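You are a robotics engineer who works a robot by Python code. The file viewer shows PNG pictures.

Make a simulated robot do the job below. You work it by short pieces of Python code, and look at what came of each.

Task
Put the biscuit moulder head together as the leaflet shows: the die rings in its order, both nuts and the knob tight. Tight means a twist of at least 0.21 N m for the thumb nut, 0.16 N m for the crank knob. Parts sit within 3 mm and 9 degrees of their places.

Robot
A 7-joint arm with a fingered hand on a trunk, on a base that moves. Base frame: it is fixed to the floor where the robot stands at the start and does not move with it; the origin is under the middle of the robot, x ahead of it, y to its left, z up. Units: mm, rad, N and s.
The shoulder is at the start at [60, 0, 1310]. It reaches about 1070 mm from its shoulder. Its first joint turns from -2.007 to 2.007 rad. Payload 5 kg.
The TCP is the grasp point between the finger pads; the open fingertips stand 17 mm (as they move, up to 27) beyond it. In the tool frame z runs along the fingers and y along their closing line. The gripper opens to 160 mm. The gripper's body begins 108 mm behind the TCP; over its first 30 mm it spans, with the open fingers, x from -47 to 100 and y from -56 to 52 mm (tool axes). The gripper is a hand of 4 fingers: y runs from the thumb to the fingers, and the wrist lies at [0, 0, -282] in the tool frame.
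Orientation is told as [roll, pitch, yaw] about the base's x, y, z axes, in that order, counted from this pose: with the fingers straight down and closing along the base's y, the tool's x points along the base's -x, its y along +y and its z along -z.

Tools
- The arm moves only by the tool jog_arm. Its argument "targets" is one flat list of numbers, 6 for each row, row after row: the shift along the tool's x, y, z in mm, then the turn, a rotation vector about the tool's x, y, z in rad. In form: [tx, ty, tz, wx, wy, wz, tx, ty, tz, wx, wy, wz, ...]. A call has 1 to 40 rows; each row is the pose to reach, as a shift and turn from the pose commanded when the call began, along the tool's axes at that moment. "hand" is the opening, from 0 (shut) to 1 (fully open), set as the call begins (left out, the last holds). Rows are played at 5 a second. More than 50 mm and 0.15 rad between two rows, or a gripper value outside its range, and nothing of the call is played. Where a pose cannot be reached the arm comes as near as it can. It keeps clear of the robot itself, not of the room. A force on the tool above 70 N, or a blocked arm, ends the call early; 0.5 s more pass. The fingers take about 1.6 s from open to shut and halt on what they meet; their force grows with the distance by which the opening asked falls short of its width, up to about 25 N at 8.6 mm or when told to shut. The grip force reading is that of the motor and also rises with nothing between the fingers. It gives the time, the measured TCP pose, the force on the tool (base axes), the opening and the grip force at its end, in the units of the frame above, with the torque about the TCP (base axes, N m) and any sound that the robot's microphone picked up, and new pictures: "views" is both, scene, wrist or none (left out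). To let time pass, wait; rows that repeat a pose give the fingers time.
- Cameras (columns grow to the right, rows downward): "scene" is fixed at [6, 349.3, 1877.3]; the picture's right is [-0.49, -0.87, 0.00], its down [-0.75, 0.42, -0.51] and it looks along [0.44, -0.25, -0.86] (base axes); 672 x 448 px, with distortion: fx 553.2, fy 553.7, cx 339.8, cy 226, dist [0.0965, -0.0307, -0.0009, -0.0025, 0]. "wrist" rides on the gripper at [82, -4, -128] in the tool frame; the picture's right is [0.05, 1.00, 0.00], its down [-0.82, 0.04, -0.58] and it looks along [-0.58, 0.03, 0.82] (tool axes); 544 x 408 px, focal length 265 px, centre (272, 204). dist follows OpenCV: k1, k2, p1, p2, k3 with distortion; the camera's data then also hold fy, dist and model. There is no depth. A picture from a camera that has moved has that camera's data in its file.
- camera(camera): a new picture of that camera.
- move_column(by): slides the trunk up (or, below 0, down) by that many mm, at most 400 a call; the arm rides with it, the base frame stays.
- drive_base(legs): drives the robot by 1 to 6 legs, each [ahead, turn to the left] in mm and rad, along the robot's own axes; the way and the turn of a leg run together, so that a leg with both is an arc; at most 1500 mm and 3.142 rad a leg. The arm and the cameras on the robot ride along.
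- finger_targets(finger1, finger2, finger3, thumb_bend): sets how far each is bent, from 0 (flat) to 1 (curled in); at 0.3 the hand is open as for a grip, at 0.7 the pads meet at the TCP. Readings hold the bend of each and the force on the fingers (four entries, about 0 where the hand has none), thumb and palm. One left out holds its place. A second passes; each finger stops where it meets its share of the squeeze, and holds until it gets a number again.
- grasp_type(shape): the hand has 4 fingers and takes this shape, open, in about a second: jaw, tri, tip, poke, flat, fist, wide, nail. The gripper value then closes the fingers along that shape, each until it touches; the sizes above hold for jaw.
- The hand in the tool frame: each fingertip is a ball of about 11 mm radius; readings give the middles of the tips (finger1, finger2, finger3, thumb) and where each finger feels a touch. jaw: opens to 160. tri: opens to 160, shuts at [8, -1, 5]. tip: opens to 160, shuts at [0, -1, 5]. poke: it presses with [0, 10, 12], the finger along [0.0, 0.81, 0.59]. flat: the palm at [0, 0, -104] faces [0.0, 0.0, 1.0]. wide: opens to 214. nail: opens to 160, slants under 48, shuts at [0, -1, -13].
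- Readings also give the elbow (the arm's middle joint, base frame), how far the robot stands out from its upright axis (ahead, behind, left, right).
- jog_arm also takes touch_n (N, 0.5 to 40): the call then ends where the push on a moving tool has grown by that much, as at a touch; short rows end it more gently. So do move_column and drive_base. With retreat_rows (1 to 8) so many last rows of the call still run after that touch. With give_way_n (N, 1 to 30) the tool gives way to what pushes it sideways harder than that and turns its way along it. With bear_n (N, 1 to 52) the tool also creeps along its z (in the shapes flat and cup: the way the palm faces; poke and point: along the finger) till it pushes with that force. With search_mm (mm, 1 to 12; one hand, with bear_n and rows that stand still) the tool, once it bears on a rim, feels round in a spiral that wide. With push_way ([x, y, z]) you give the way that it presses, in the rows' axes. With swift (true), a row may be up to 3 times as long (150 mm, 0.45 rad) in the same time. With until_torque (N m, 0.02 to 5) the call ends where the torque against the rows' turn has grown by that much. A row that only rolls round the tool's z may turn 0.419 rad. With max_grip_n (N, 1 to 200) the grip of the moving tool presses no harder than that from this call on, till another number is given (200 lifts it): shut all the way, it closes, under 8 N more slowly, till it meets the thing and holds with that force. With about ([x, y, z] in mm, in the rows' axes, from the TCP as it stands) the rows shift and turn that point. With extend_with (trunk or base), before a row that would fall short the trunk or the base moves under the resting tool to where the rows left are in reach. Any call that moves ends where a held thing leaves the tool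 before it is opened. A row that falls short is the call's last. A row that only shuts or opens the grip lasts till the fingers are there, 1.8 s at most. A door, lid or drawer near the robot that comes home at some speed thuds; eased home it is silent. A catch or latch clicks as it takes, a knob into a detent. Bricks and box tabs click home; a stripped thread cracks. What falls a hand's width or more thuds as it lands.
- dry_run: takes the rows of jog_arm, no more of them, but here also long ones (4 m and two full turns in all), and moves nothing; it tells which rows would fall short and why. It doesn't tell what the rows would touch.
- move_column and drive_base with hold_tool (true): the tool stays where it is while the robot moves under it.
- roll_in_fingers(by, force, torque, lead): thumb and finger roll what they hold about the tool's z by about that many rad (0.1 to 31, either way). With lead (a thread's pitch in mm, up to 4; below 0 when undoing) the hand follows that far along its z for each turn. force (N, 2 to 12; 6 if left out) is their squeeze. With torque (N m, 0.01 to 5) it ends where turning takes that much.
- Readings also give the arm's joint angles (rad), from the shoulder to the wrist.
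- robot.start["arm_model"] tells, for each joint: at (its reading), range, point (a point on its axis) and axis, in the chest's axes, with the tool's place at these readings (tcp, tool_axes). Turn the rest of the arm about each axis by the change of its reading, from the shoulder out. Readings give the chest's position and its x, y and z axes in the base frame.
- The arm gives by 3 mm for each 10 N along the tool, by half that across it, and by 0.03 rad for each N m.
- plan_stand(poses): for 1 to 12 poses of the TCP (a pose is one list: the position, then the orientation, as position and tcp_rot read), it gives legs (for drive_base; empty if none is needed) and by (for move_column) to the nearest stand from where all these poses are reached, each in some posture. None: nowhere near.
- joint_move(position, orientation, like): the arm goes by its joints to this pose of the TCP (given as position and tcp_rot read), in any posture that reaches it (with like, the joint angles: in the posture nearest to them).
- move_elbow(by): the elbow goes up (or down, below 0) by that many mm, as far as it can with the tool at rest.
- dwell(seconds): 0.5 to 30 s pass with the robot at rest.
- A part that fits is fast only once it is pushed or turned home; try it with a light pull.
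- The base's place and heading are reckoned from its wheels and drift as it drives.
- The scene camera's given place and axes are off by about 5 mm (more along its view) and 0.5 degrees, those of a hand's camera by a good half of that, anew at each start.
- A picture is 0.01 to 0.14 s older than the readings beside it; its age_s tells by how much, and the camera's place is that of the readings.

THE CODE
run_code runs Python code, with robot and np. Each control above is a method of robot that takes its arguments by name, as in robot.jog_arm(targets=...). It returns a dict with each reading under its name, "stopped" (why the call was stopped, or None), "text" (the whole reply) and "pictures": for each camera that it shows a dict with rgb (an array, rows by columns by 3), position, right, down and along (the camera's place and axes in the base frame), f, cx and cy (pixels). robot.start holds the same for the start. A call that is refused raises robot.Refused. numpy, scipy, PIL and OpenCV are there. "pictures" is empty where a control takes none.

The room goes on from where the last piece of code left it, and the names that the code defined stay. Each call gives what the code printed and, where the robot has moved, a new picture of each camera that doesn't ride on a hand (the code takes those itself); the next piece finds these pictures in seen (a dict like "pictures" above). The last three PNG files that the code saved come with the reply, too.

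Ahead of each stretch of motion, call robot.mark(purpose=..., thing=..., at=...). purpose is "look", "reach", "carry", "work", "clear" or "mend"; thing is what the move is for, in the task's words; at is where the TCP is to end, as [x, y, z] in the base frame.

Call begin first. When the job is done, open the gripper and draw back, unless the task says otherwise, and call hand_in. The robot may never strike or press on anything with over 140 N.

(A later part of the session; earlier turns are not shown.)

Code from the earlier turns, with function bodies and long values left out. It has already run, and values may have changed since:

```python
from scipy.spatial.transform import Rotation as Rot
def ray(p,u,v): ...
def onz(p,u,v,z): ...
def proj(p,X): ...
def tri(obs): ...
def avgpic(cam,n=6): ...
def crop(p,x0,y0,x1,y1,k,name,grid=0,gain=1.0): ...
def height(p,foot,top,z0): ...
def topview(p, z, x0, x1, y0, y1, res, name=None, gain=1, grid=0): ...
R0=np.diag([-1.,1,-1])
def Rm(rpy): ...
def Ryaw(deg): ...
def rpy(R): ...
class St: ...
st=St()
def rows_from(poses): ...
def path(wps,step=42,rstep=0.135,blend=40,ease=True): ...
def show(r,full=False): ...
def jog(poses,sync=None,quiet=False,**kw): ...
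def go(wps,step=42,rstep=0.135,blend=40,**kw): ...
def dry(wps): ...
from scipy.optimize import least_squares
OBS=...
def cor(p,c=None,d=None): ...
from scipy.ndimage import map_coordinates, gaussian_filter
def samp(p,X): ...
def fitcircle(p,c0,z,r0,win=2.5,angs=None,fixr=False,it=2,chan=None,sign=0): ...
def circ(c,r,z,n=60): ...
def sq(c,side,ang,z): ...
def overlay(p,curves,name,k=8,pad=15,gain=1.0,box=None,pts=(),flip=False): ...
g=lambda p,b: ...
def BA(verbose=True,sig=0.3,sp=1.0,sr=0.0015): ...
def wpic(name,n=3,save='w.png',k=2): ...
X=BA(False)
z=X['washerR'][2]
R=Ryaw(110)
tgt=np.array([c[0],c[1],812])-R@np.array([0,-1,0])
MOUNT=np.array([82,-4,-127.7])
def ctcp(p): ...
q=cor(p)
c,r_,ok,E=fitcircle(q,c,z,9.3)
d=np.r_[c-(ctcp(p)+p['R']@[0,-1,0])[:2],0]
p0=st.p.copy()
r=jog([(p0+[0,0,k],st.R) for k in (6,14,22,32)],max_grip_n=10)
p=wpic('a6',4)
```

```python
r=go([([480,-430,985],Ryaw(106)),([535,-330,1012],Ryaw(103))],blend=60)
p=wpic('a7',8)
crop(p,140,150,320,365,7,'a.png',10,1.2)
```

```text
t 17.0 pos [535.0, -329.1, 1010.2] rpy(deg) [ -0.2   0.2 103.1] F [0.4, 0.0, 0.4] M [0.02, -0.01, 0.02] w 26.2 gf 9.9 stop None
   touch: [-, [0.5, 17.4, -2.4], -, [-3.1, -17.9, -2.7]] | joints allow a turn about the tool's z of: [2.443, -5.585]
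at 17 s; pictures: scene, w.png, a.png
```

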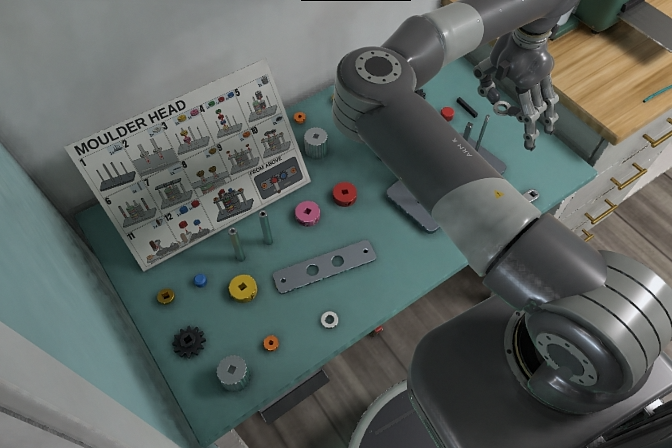

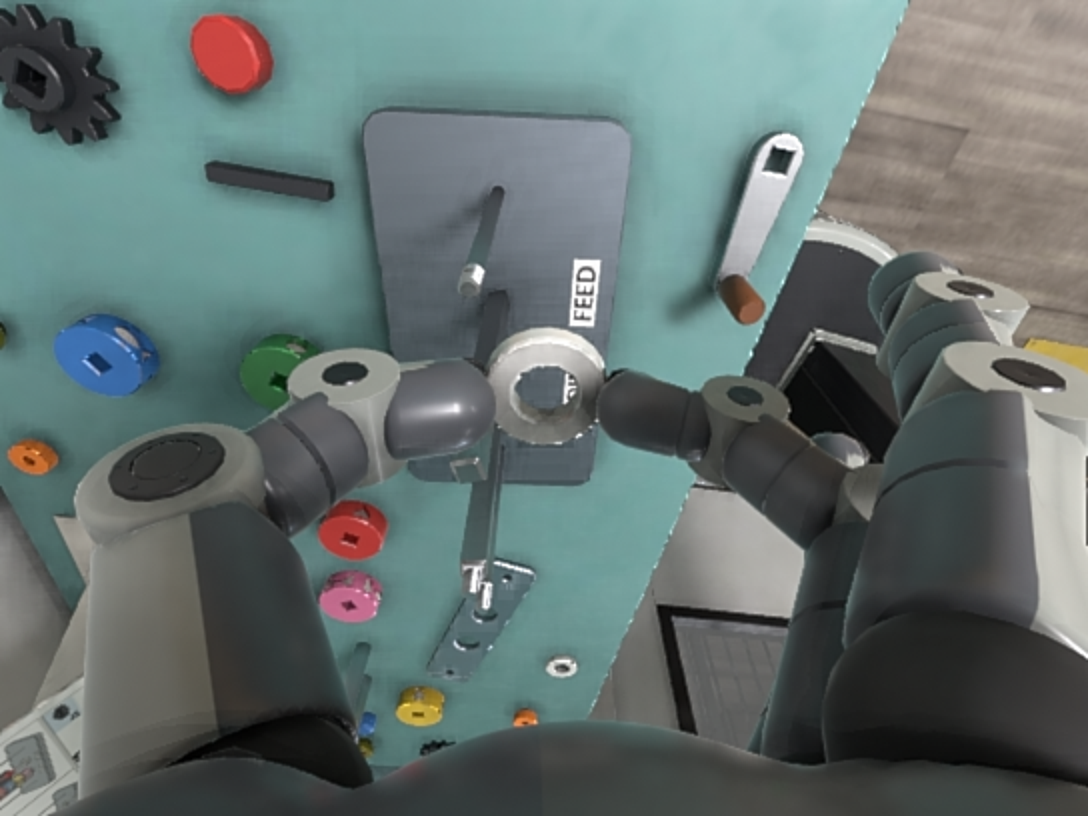

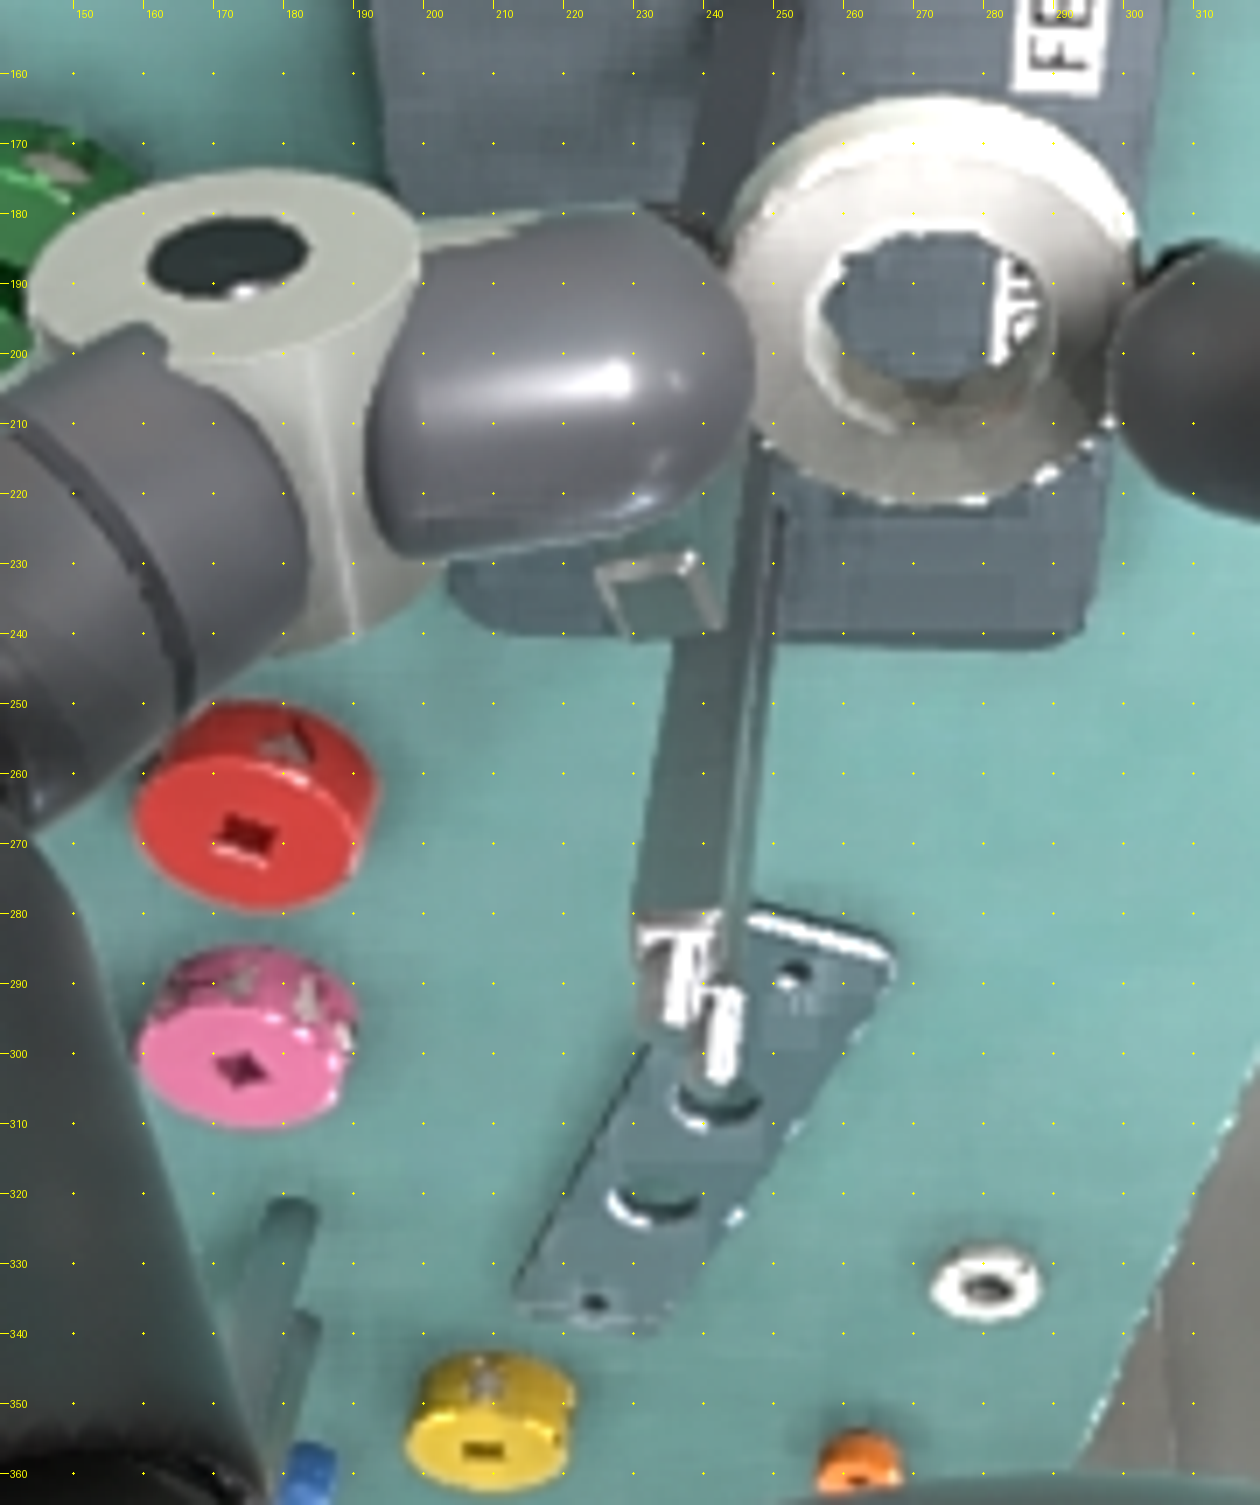

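```python
p=st.pics['a7']
crop(p,215,220,260,315,15,'a.png',5,1.2)
crop(p,220,55,410,175,8,'b.png',10,1.1)
crop(p,0,0,180,245,6,'c.png',10,1.2)
```

```text
at 17 s; pictures: a.png, b.png, c.png
```

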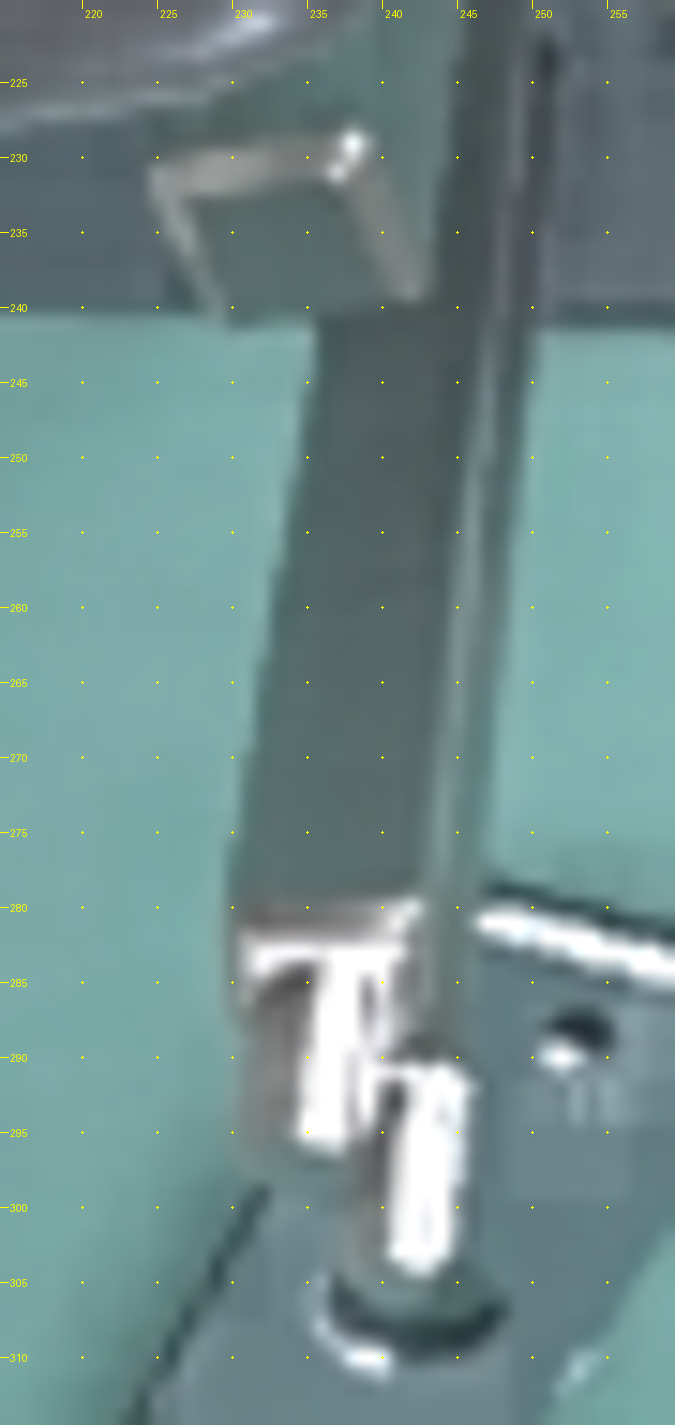

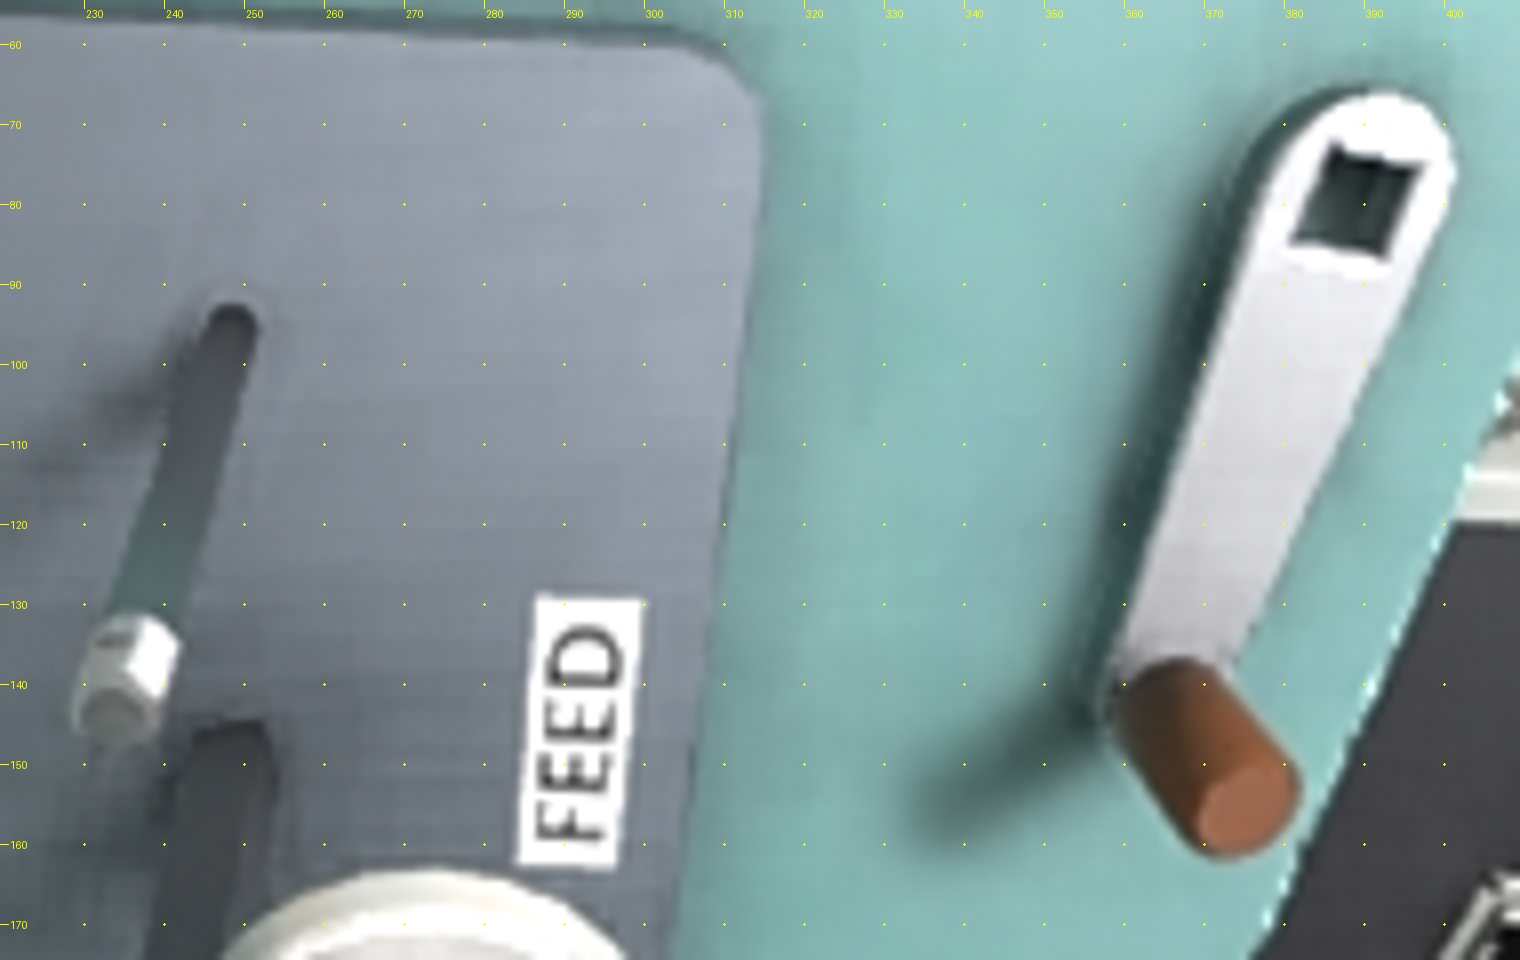

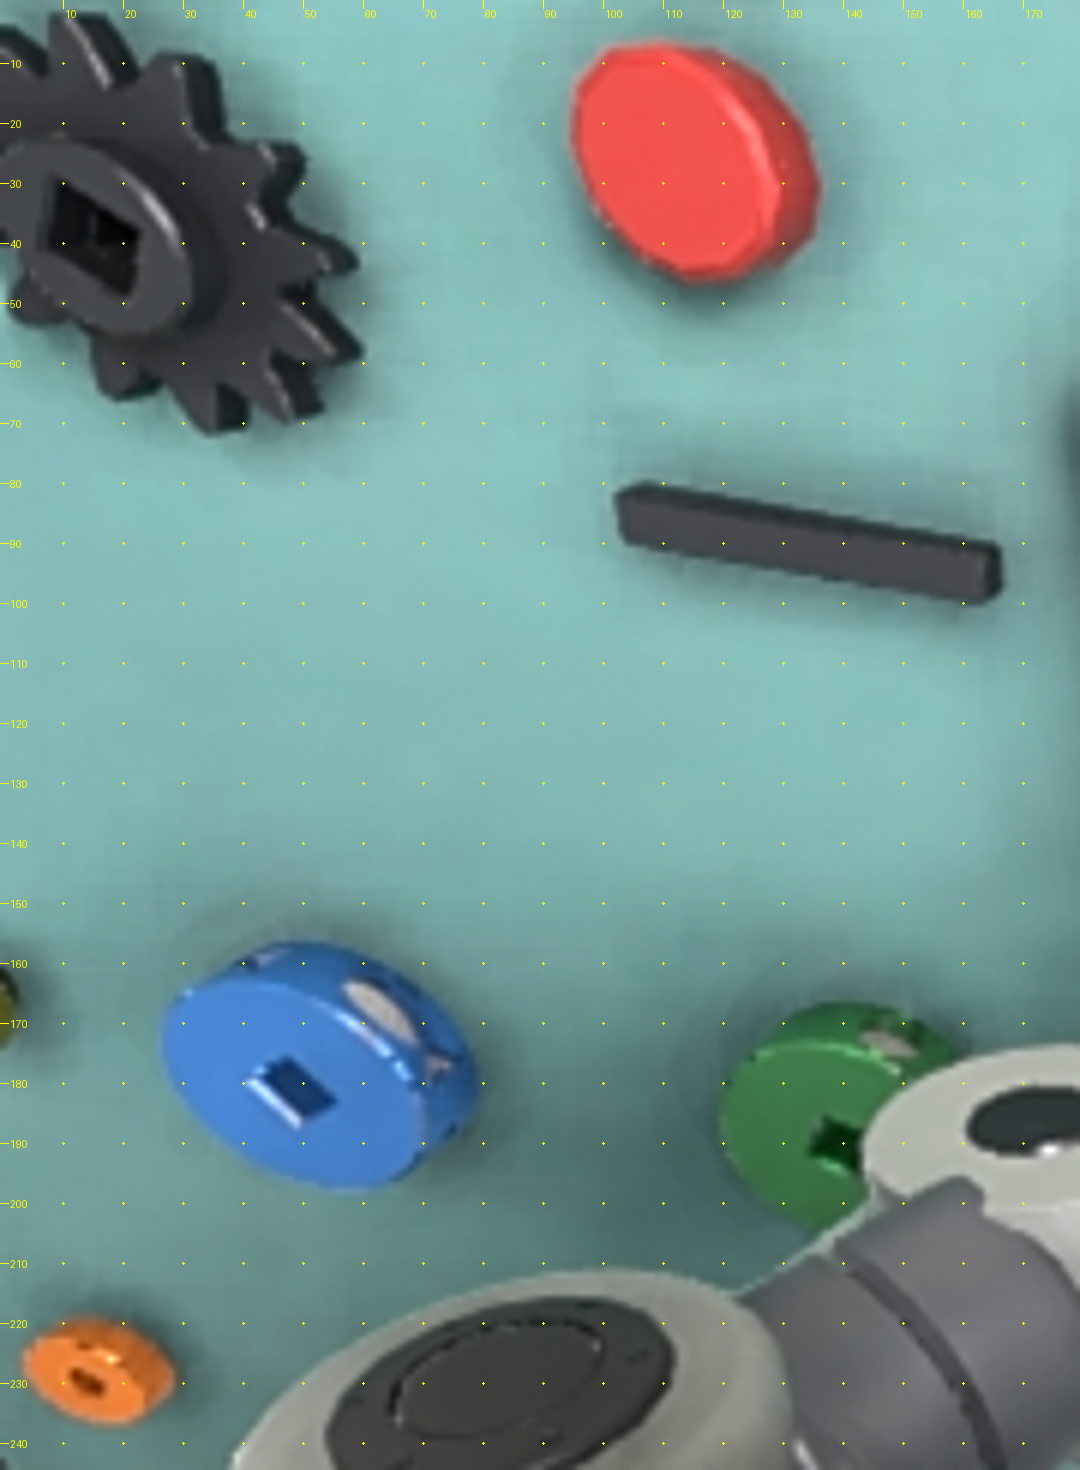

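```python
OBS['a7']={'F1':(286.5,128.7),'F2':(300.2,129.3),'F3':(296.5,163.2),'F4':(283.7,162.6),'sR':(233.4,144.4),'handle':(375.3,156),'crankhole':(389,80),'knob':(111,27.5),'gearA':(14.7,39.3),'blue':(47.8,181.6),'red':(174.4,269),'pink':(174,302.4),'yellow':(208.6,356.8),'washerL':(280.6,333.7),'nutA':(13.8,230),'feed':(233.6,236.2),'dietip':(235,297.5),'sL':(241.3,304.5),'brR':(253,289),'brL':(224.5,335.7)}
OBS['S0'].update({'nutA':(299.3,115.7),'brR':(365,250.6),'brL':(282.6,280.2)})
X=BA(sp=0.6,sr=0.001)
CT=np.array([[0.0514,0.9987,0.0002],[-0.815,0.0421,-0.578],[-0.5772,0.0295,0.816]]).T
U,_,Vt=np.linalg.svd(CT);CT=U@Vt
def toolpose(p):
    """tool pose from the camera's data"""
    C=np.stack([p['right'],p['down'],p['along']],1);U,_,Vt=np.linalg.svd(C);C=U@Vt
    R=C@CT.T;return np.array(p['position'])-R@MOUNT,R
def toolcam(p):
    """camera in 'level' tool frame H: x,y,z = -xt, yt, -zt (so z is up, same as base at yaw 0)"""
    q=dict(p);q['position']=R0@MOUNT;q['right'],q['down'],q['along']=(R0@CT).T
    return cor(q)
def edgefit(q,model,x0,free,win=(3,2,1.3),prior=None,mask=None):
    """model(x)->list of (N,3) open curves; edges searched along picture normals"""
    x=np.array(x0,float);a=gaussian_filter(q['rgb'].astype(float),(0.5,0.5,0))
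    for w in win:
        cs=[proj(q,c) for c in model(x)]
        uv=np.vstack(cs);T=np.vstack([np.gradient(c,axis=0) for c in cs]);N=np.stack([T[:,1],-T[:,0]],1);N/=np.linalg.norm(N,axis=1)[:,None]+1e-9
        t=np.arange(-w-0.5,w+0.51,0.125);Pp=uv[:,None]+N[:,None]*t[None,:,None]
        v=np.stack([map_coordinates(a[...,c],[Pp[...,1],Pp[...,0]],order=1,mode='nearest') for c in range(3)],-1)
        g=np.linalg.norm(np.gradient(gaussian_filter(v,(0,3,0)),axis=1),axis=2)*8
        i=g.argmax(1);gm=g.max(1);ok=(i>2)&(i<len(t)-3)&(gm>4)
        if mask is not None: ok&=mask(uv)
        E=Pp[np.arange(len(uv)),i]
        def f(y):
            xx=x.copy();xx[free]=y
            e=((np.vstack([proj(q,c) for c in model(xx)])-E)*N).sum(1)[ok]
            if prior is not None: e=np.r_[e,((xx-np.array(x0))/np.array(prior))[free]*0.5]
            return e
        sol=least_squares(f,x[free],loss='cauchy',f_scale=0.5);x[free]=sol.x
    e=f(sol.x)[:ok.sum()]
    return x,dict(n=int(ok.sum()),N=len(ok),good=round(float(np.mean(np.abs(e)<0.6)),2),rms=round(float(np.sqrt(np.mean(e**2))),2))
def arc(r,z,a0=0,a1=360,n=None):
    A=np.radians(np.linspace(a0,a1,n or int((a1-a0)/5)+1));return np.stack([r*np.cos(A),r*np.sin(A),np.full(len(A),float(z))],1)
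def place(x,curves):
    R=Rot.from_euler('zxy',[x[5],x[3],x[4]],degrees=True).as_matrix();return [c@R.T+x[:3] for c in curves]
# in H the camera stands at -x: angle 180 is the near side
def washer(x): return place(x,[arc(x[6],0,-60,60),arc(x[6],-x[8],130,230),arc(x[7],0,120,240),arc(x[7],-x[8],-55,55)])
for k in ('a5','a7'):
    q=toolcam(st.pics[k])
    x,inf=edgefit(q,washer,[0,-1,7 if k=='a5' else 4,0,0,0,18,9,6],[0,1,2,3,4,6,7] if k=='a5' else [0,1,2,3,4],prior=[5,5,0.5 if k=='a5' else 5,2 if k=='a5' else 10,2 if k=='a5' else 10,1,1,1,1]);print(k,x.round(2),inf)
    overlay(q,washer(x),k[1]+'.png',k=12)
```

```text
w [-0.8834 -0.9795 -1.2451 -0.0004 -0.0032  0.0018] [1.202  1.8598 2.1097 0.002  0.0026 0.0026]
s [ 0.8176  2.109   0.8402  0.001   0.0005 -0.002 ]
{'D1': [494.7, -238.5, 817.0], 'D2': [478.9, -242.8, 817.2], 'D3': [468.2, -198.2, 818.0], 'D4': [484.2, -194.1, 817.5], 'F1': [511.0, -307.2, 817.3], 'F2': [494.7, -310.9, 817.2], 'F3': [484.0, -266.2, 817.4], 'F4': [500.4, -262.1, 817.2], 'blue': [806.7, -147.9, 821.3], 'brL': [500.3, 208.8, 806.0], 'brR': [476.0, 20.6, 807.0], 'crankhole': [414.6, -390.3, 810.2], 'dietip': [534.9, -210.9, 997.0], 'feed': [549.1, -267.6, 983.1], 'gearA': [808.4, -321.1, 818.9], 'green': [685.3, -166.2, 821.2], 'handle': [407.1, -316.1, 853.6], 'knob': [712.4, -358.6, 817.5], 'nutA': [883.3, -28.2, 814.1], 'pink': [621.1, 87.1, 820.7], 'red': [626.3, -12.8, 820.5], 'rollA': [778.5, -19.2, 854.5], 'sL': [520.0, -147.6, 960.0], 'sR': [564.6, -331.7, 959.8], 'washerL': [375.9, 164.6, 806.0], 'washerR': [531.0, -432.7, 806.4], 'yellow': [523.6, 289.9, 819.3]}
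S0 rms 0.16 {} 
W0 rms 0.15 {} [ 0.1154 -0.0435 -0.054  -0.0001  0.0001  0.0004]
a1 rms 0.26 {} [-0.5025 -0.1414  0.7347  0.0003  0.0002  0.0001]
a2 rms 0.25 {} [ 0.3601  0.1101 -0.1433 -0.     -0.0013  0.0003]
a3 rms 0.09 {} [-0.1691 -0.0681  0.4108 -0.      0.0001 -0.0001]
a7 rms 0.15 {} [ 0.182   0.1445 -1.2099  0.0001  0.0006 -0.0007]
a5 [ 0.04 -1.06  6.98  0.8  -0.65  0.   17.83  9.26  6.  ] {'n': 94, 'N': 94, 'good': 0.9, 'rms': 0.32}
a7 [ 0.96 -0.91  1.23 -2.84 -3.17  0.   18.    9.    6.  ] {'n': 94, 'N': 94, 'good': 0.79, 'rms': 0.51}
at 17 s; pictures: 5.png, 7.png
```

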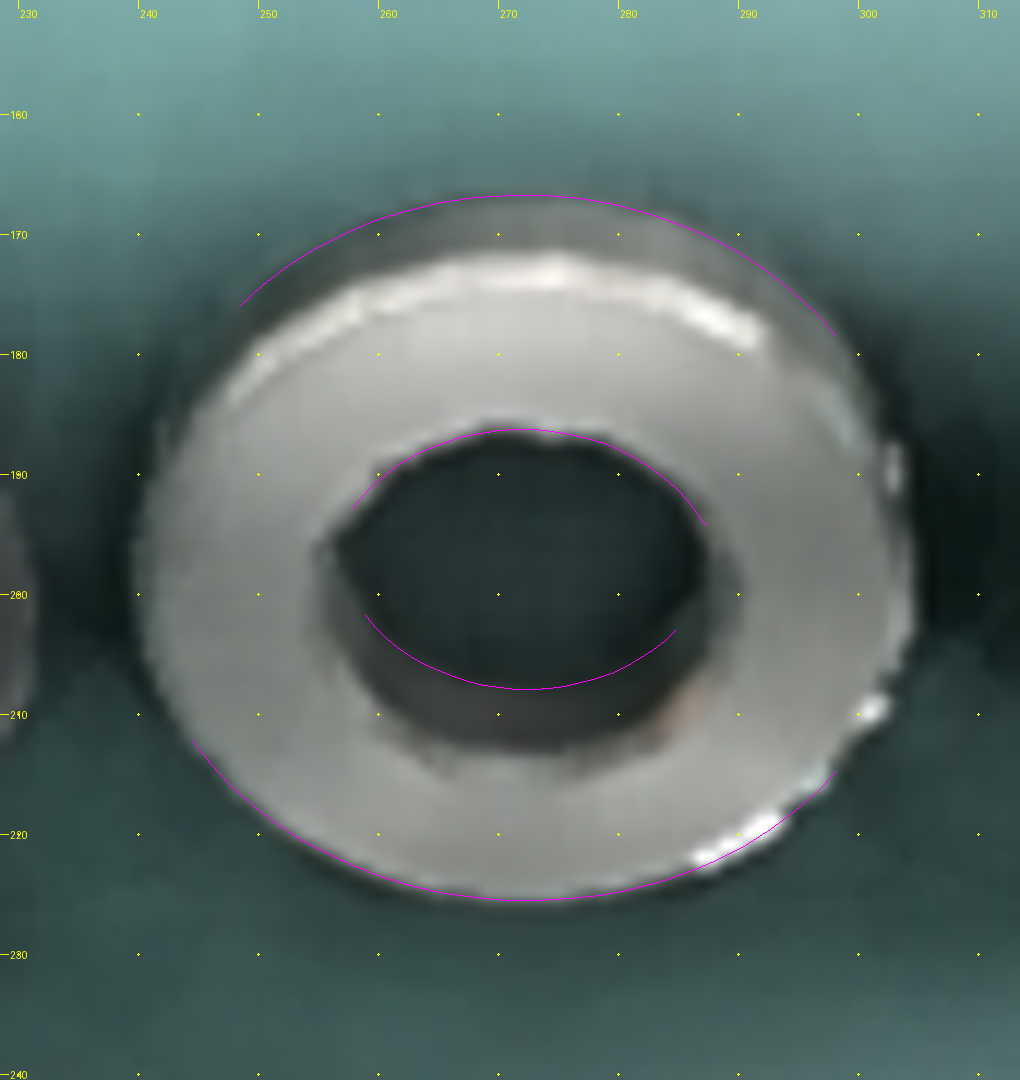

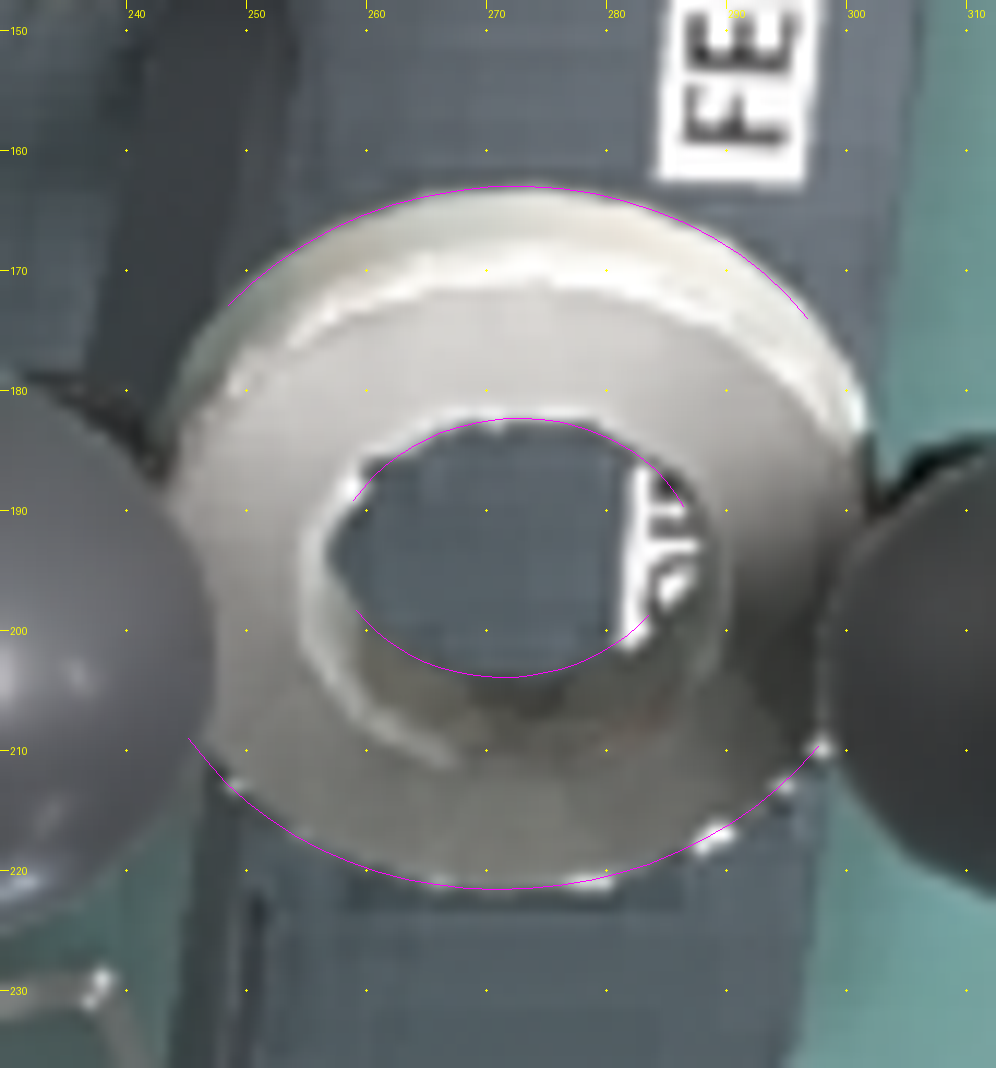

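```python
q=toolcam(st.pics['a7'])
x,inf=edgefit(q,washer,[0,-1,4,0,0,0,17.83,9.26,6],[0,1,2,3,4],prior=[5,5,2,4,4,1,1,1,1]);print(x.round(2),inf)
FEED=np.array([549.0,-267.6,983.]);DIE=np.array([535.3,-211.2,997.]);SL=np.array([519.9,-147.3,960]);SR=np.array([564.5,-331.6,960])
def H2base(R): return R@R0
R=Ryaw(103.6)
off=H2base(R)@np.array([x[0],x[1],0])
tgt=np.r_[FEED[:2],993]-off
r=go([(tgt+[0,0,14],R),(tgt,R)],step=30,blend=15)
p=wpic('a8',6);tp,Rp=toolpose(p)
x,inf=edgefit(toolcam(p),washer,x,[0,1,2,3,4],prior=[5,5,2,4,4,1,1,1,1]);print(x.round(2),inf)
W=tp+H2base(Rp)@x[:3];print('washer',W,'err',W-FEED,tp-st.p)
def post(c,side,ang,z0,z1):
    s0=sq(c,side,ang,z0);s1=sq(c,side,ang,z1)
    return [s0,s1]+[np.array([s0[i],s1[i]]) for i in range(4)]
POSTS=lambda: post(FEED,12,28.6,816,981.5)+post(DIE,12,13.6,816,981.5)+[circ(SL,4,960),circ(SR,4,960),circ(SL,4,816),circ(SR,4,816),circ(DIE,4,997)]
overlay(cor(p),POSTS(),'a.png',k=5)
S=avgpic('scene',4);overlay(cor(S),[circ(W,18,W[2]),circ(W,9.2,W[2])]+POSTS(),'b.png',k=12,box=(430,90,510,160),gain=1.3)
```

```text
[-0.6  -0.94  3.99 -1.26 -0.7   0.   17.83  9.26  6.  ] {'n': 94, 'N': 94, 'good': 0.76, 'rms': 0.5}
t 18.2 pos [548.6, -266.4, 990.2] rpy(deg) [  0.2  -0.2 103.6] F [0.3, -0.6, 0.4] M [0.03, 0.01, -0.01] w 26.1 gf 9.6 stop None
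   touch: [-, [-0.2, 16.1, -2.2], -, [-3.1, -17.8, -2.0]] | joints allow a turn about the tool's z of: [2.269, -5.76]
[-0.87 -0.89  4.5  -3.45 -0.37  0.   17.83  9.26  6.  ] {'n': 94, 'N': 94, 'good': 0.8, 'rms': 0.47}
washer [ 548.9294379  -267.32528004  994.71673283] err [-0.0705621   0.27471996 11.71673283] [-0.10464032  0.55026279 -2.778814  ]
at 18 s; pictures: scene, w.png, a.png, b.png
```

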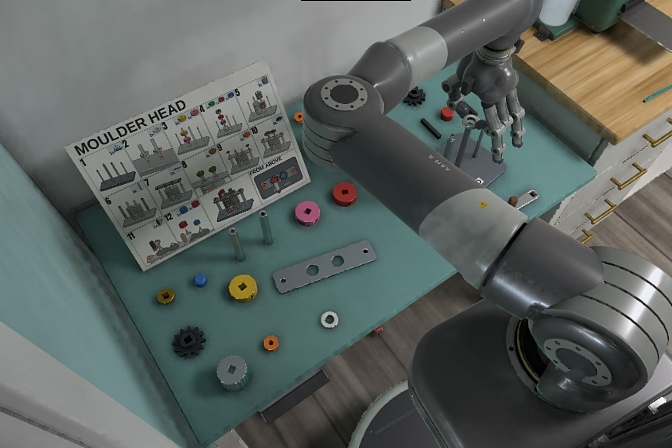

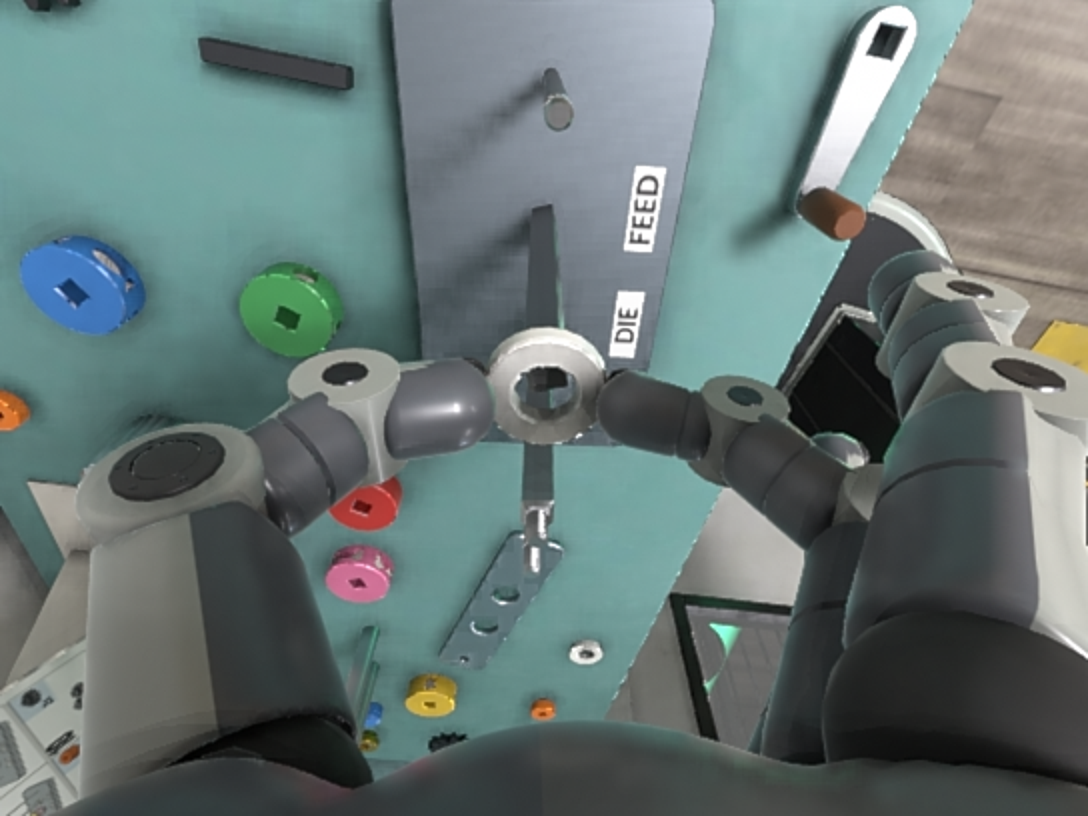

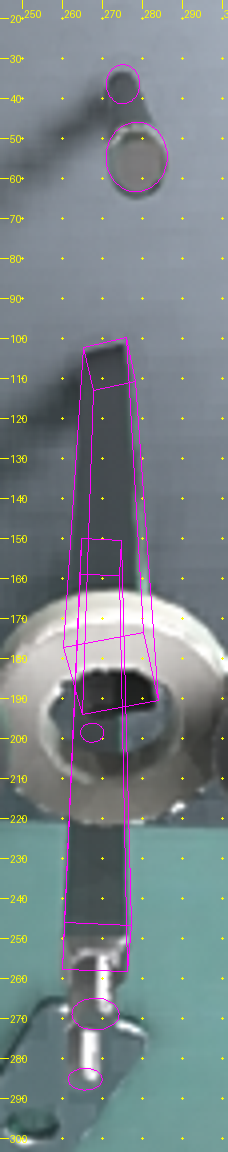

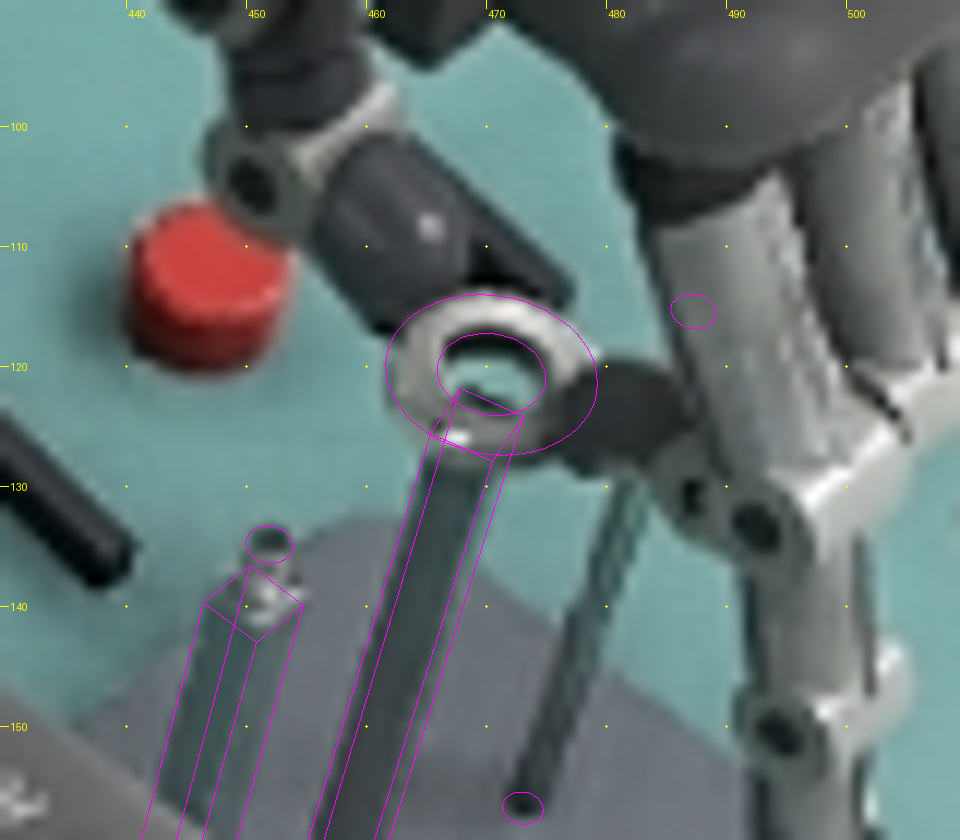

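```python
robot.mark(purpose='carry',thing='washer (right)',at=[549,-267,900])
p0=st.p.copy()+[0.1,-0.3,0]
r=jog([(p0+[0,0,-k],st.R) for k in (4,8,12,16,21,26)],touch_n=2.5)
p=wpic('a9',3);print(toolpose(p)[0],r['finger forces'])
```

```text
t 19.4 pos [548.3, -265.9, 985.2] rpy(deg) [  0.2  -0.2 103.6] F [0.3, 0.3, 1.4] M [-0.01, 0.0, 0.05] w 26.1 gf 10.3 stop stopped in row 4: the force on the tool changed by as much as was asked; the commanded pose now lies on the row's line, as far along as the tool got
   touch: [-, [-2.2, 16.7, -1.9], -, [-1.3, -17.6, -2.1]] | joints allow a turn about the tool's z of: [2.269, -5.76] | stopped in row 4: the force on the tool changed by as much as was asked; the commanded pose now lies on the row's line, as far along as the tool got
[ 548.88432142 -267.81672412  984.93824605] [0.0, 8.8, 0.0, 0.0, 8.0, 0.0]
at 19 s; pictures: scene, w.png
```

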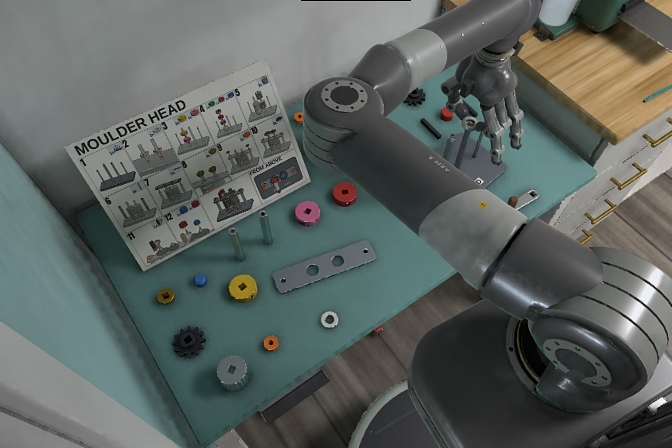

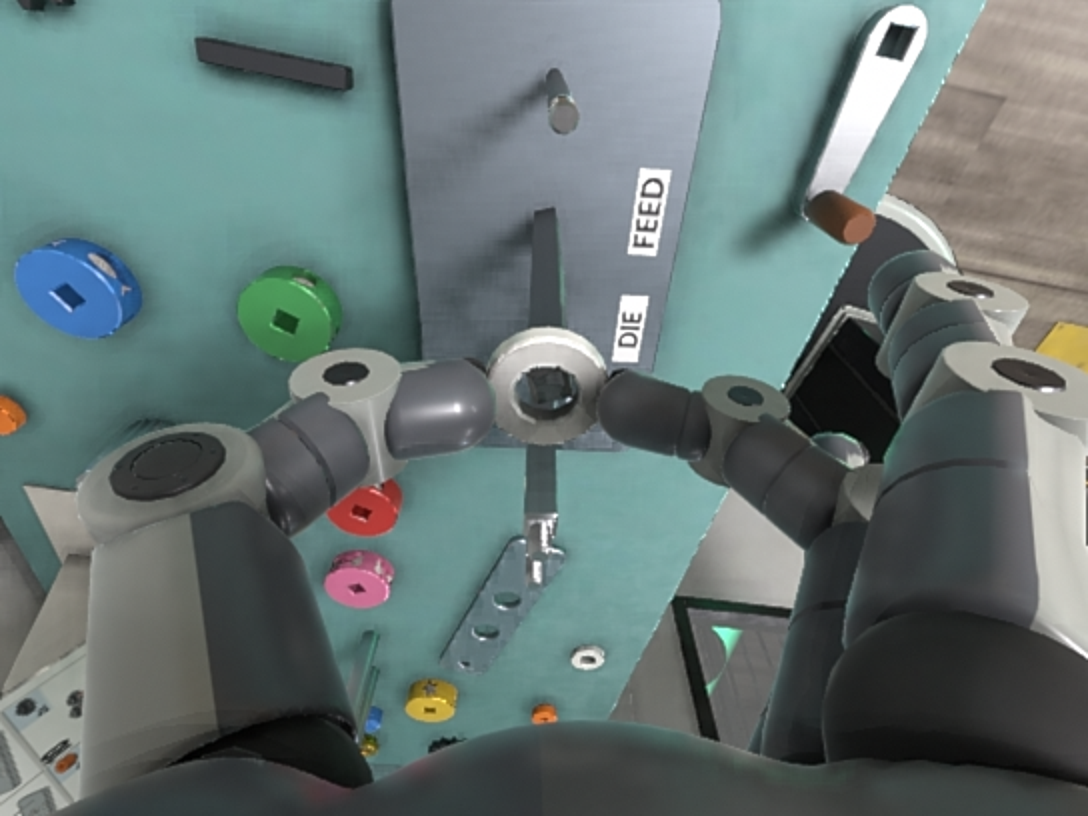

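```python
p=st.pics['a9'];tp,Rp=toolpose(p)
x,inf=edgefit(toolcam(p),washer,x,[0,1,2,3,4],prior=[5,5,2,4,4,1,1,1,1]);print(x.round(2),inf)
W=tp+H2base(Rp)@x[:3];print('washer',W,'err',W-FEED)
overlay(cor(p),[sq(FEED,9,28.6,983),sq(FEED,12,28.6,981.5),circ(W,9.26,W[2]-6)],'a.png',k=16,box=(235,155,310,275),gain=1.5)
crop(p,245,170,300,220,22,'b.png',5,2)
```

```text
[-0.85 -0.67  4.44 -1.32 -0.62  0.   17.83  9.26  6.  ] {'n': 94, 'N': 94, 'good': 0.82, 'rms': 0.46}
washer [ 549.75516028 -268.49166964  989.36881264] err [ 0.75516028 -0.89166964  6.36881264]
at 19 s; pictures: a.png, b.png
```

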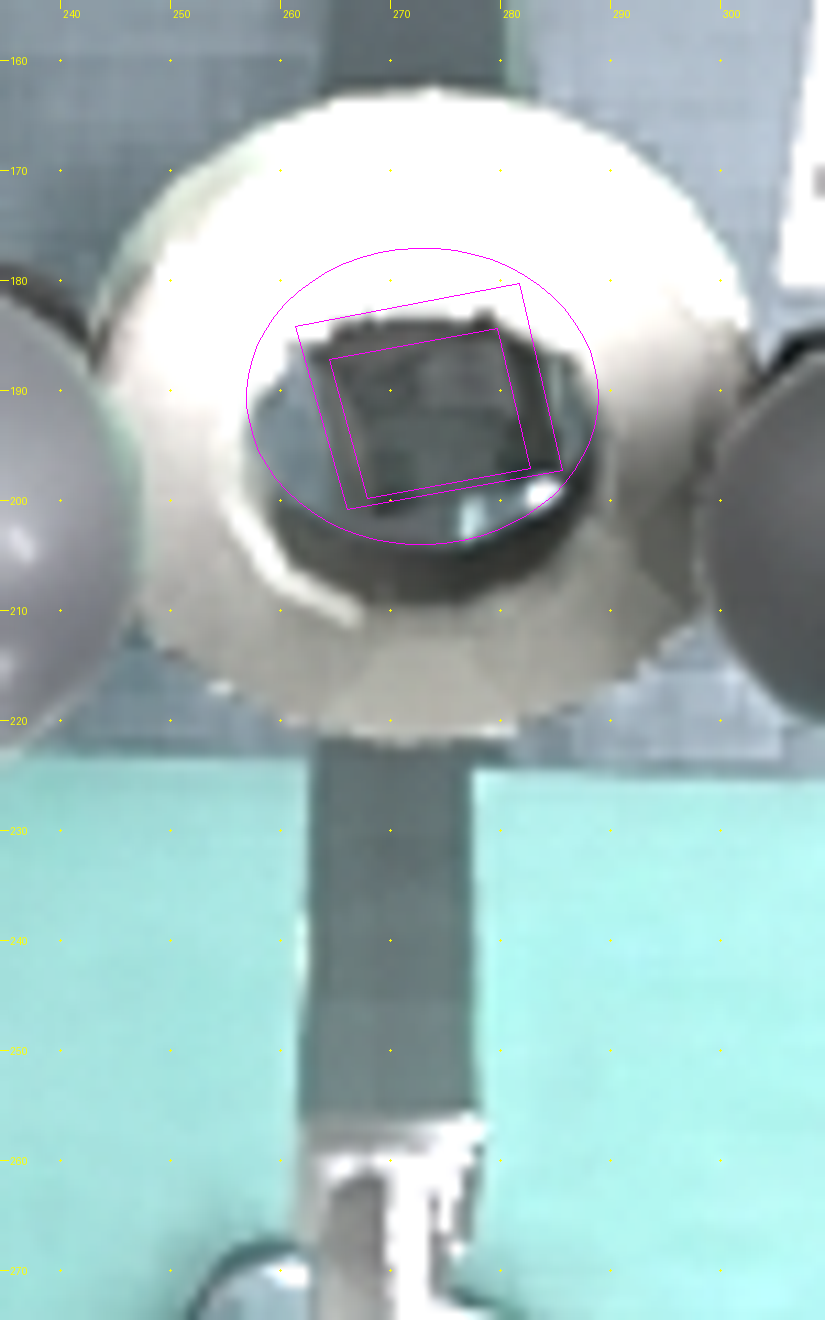

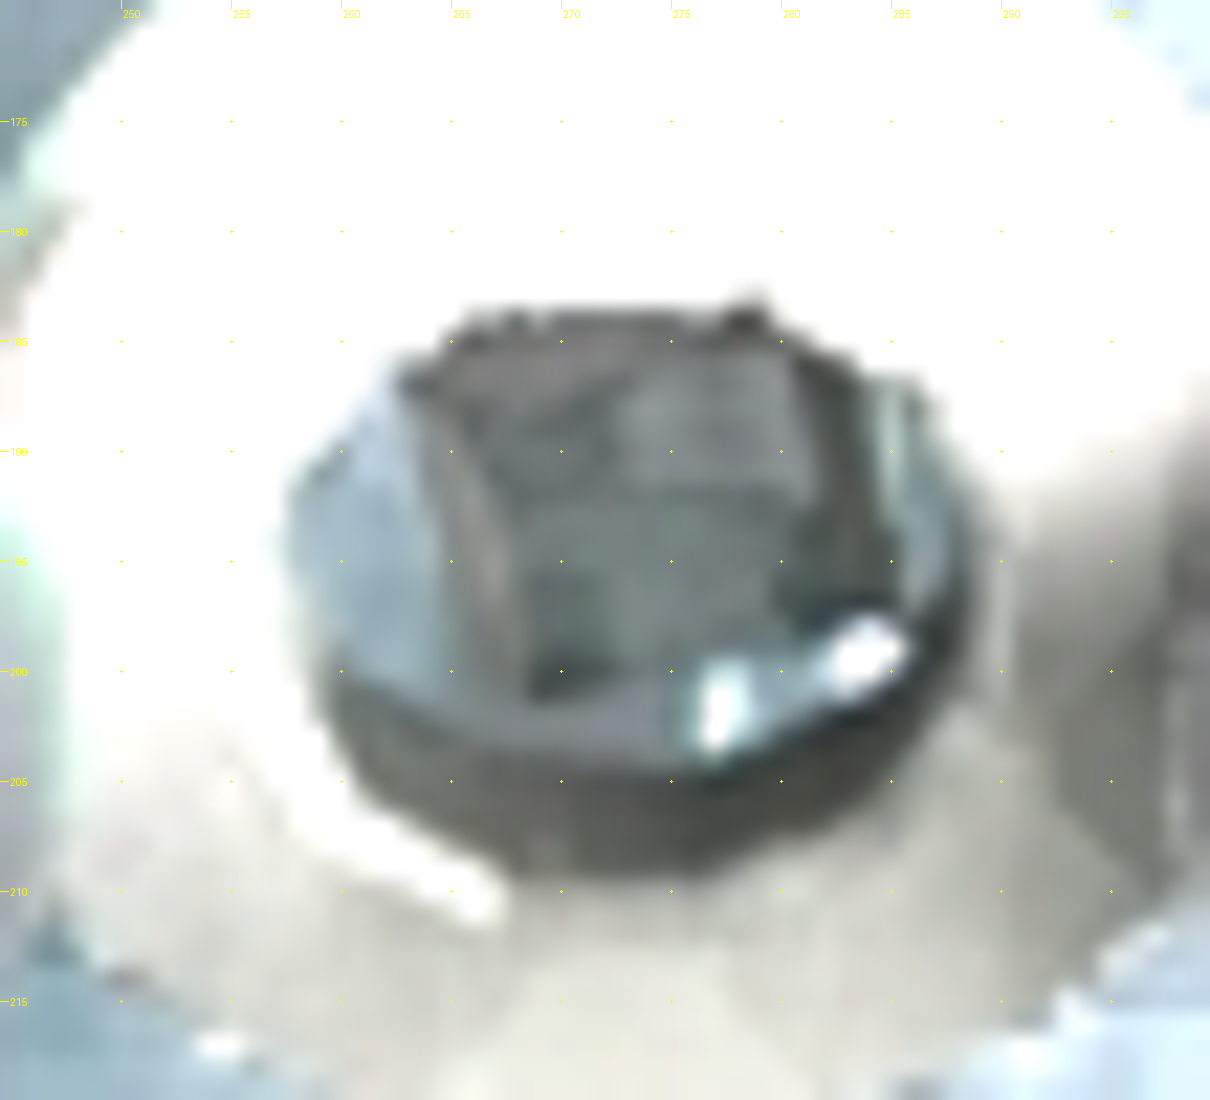

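```python
st.p=np.r_[p0[:2],985.0]
def jog(poses,sync=None,quiet=False,**kw):
    r=robot.jog_arm(targets=rows_from(poses),**kw)
    st.r=r
    pm=np.array(r['position'],float);Rmm=Rm(r['tcp_rot'])
    pe,Re=np.array(poses[-1][0],float),poses[-1][1]
    if sync or any(k in kw for k in('give_way_n','search_mm')):
        st.p=pm; st.R=Re if Rot.from_matrix(Re.T@Rmm).magnitude()<0.012 else Rmm
    elif 'bear_n' in kw:
        ax=st.R[:,2]; st.p=pe+ax*((pm-pe)@ax); st.R=Re if Rot.from_matrix(Re.T@Rmm).magnitude()<0.012 else Rmm
    elif r['stopped'] or np.linalg.norm(pm-pe)>5:
        PP=[(st.p,st.R)]+list(poses);best=None
        for (a,Ra),(b,Rb) in zip(PP[:-1],PP[1:]):
            for f in np.linspace(0,1,41):
                c_=np.array(a)+(np.array(b)-a)*f;Rc=Ra@Rot.from_rotvec(Rot.from_matrix(Ra.T@Rb).as_rotvec()*f).as_matrix()
                e=np.linalg.norm(c_-pm)+60*Rot.from_matrix(Rc.T@Rmm).magnitude()
                if best is None or e<best[0]: best=(e,c_,Rc)
        if best[0]<5: st.p,st.R=best[1],best[2]
        else: st.p,st.R=pm,Rmm; print('!! off the path',best[0])
    else: st.p=pe; st.R=Re
    if not quiet: show(r)
    return r
p0=st.p+[-1.0,1.3,0]
r=jog([(p0+[0,0,0.7],st.R)]+[(p0+[0,0,-k],st.R) for k in (0,2,5,9,14)],touch_n=2.5)
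p=wpic('a10',3);print(toolpose(p)[0],r['finger forces'])
```

```text
t 21.0 pos [547.8, -265.7, 970.6] rpy(deg) [ -0.1   0.1 103.6] F [-1.1, -0.6, 0.4] M [0.02, 0.01, -0.03] w 26.1 gf 9.8 stop None
   touch: [-, [-2.1, 17.7, -2.0], -, [-1.1, -17.6, -2.8]] | joints allow a turn about the tool's z of: [2.094, -5.76]
[ 548.91111526 -266.64848108  970.52615682] [0.1, 8.5, 0.1, 0.1, 8.3, 0.1]
at 21 s; pictures: scene, w.png
```

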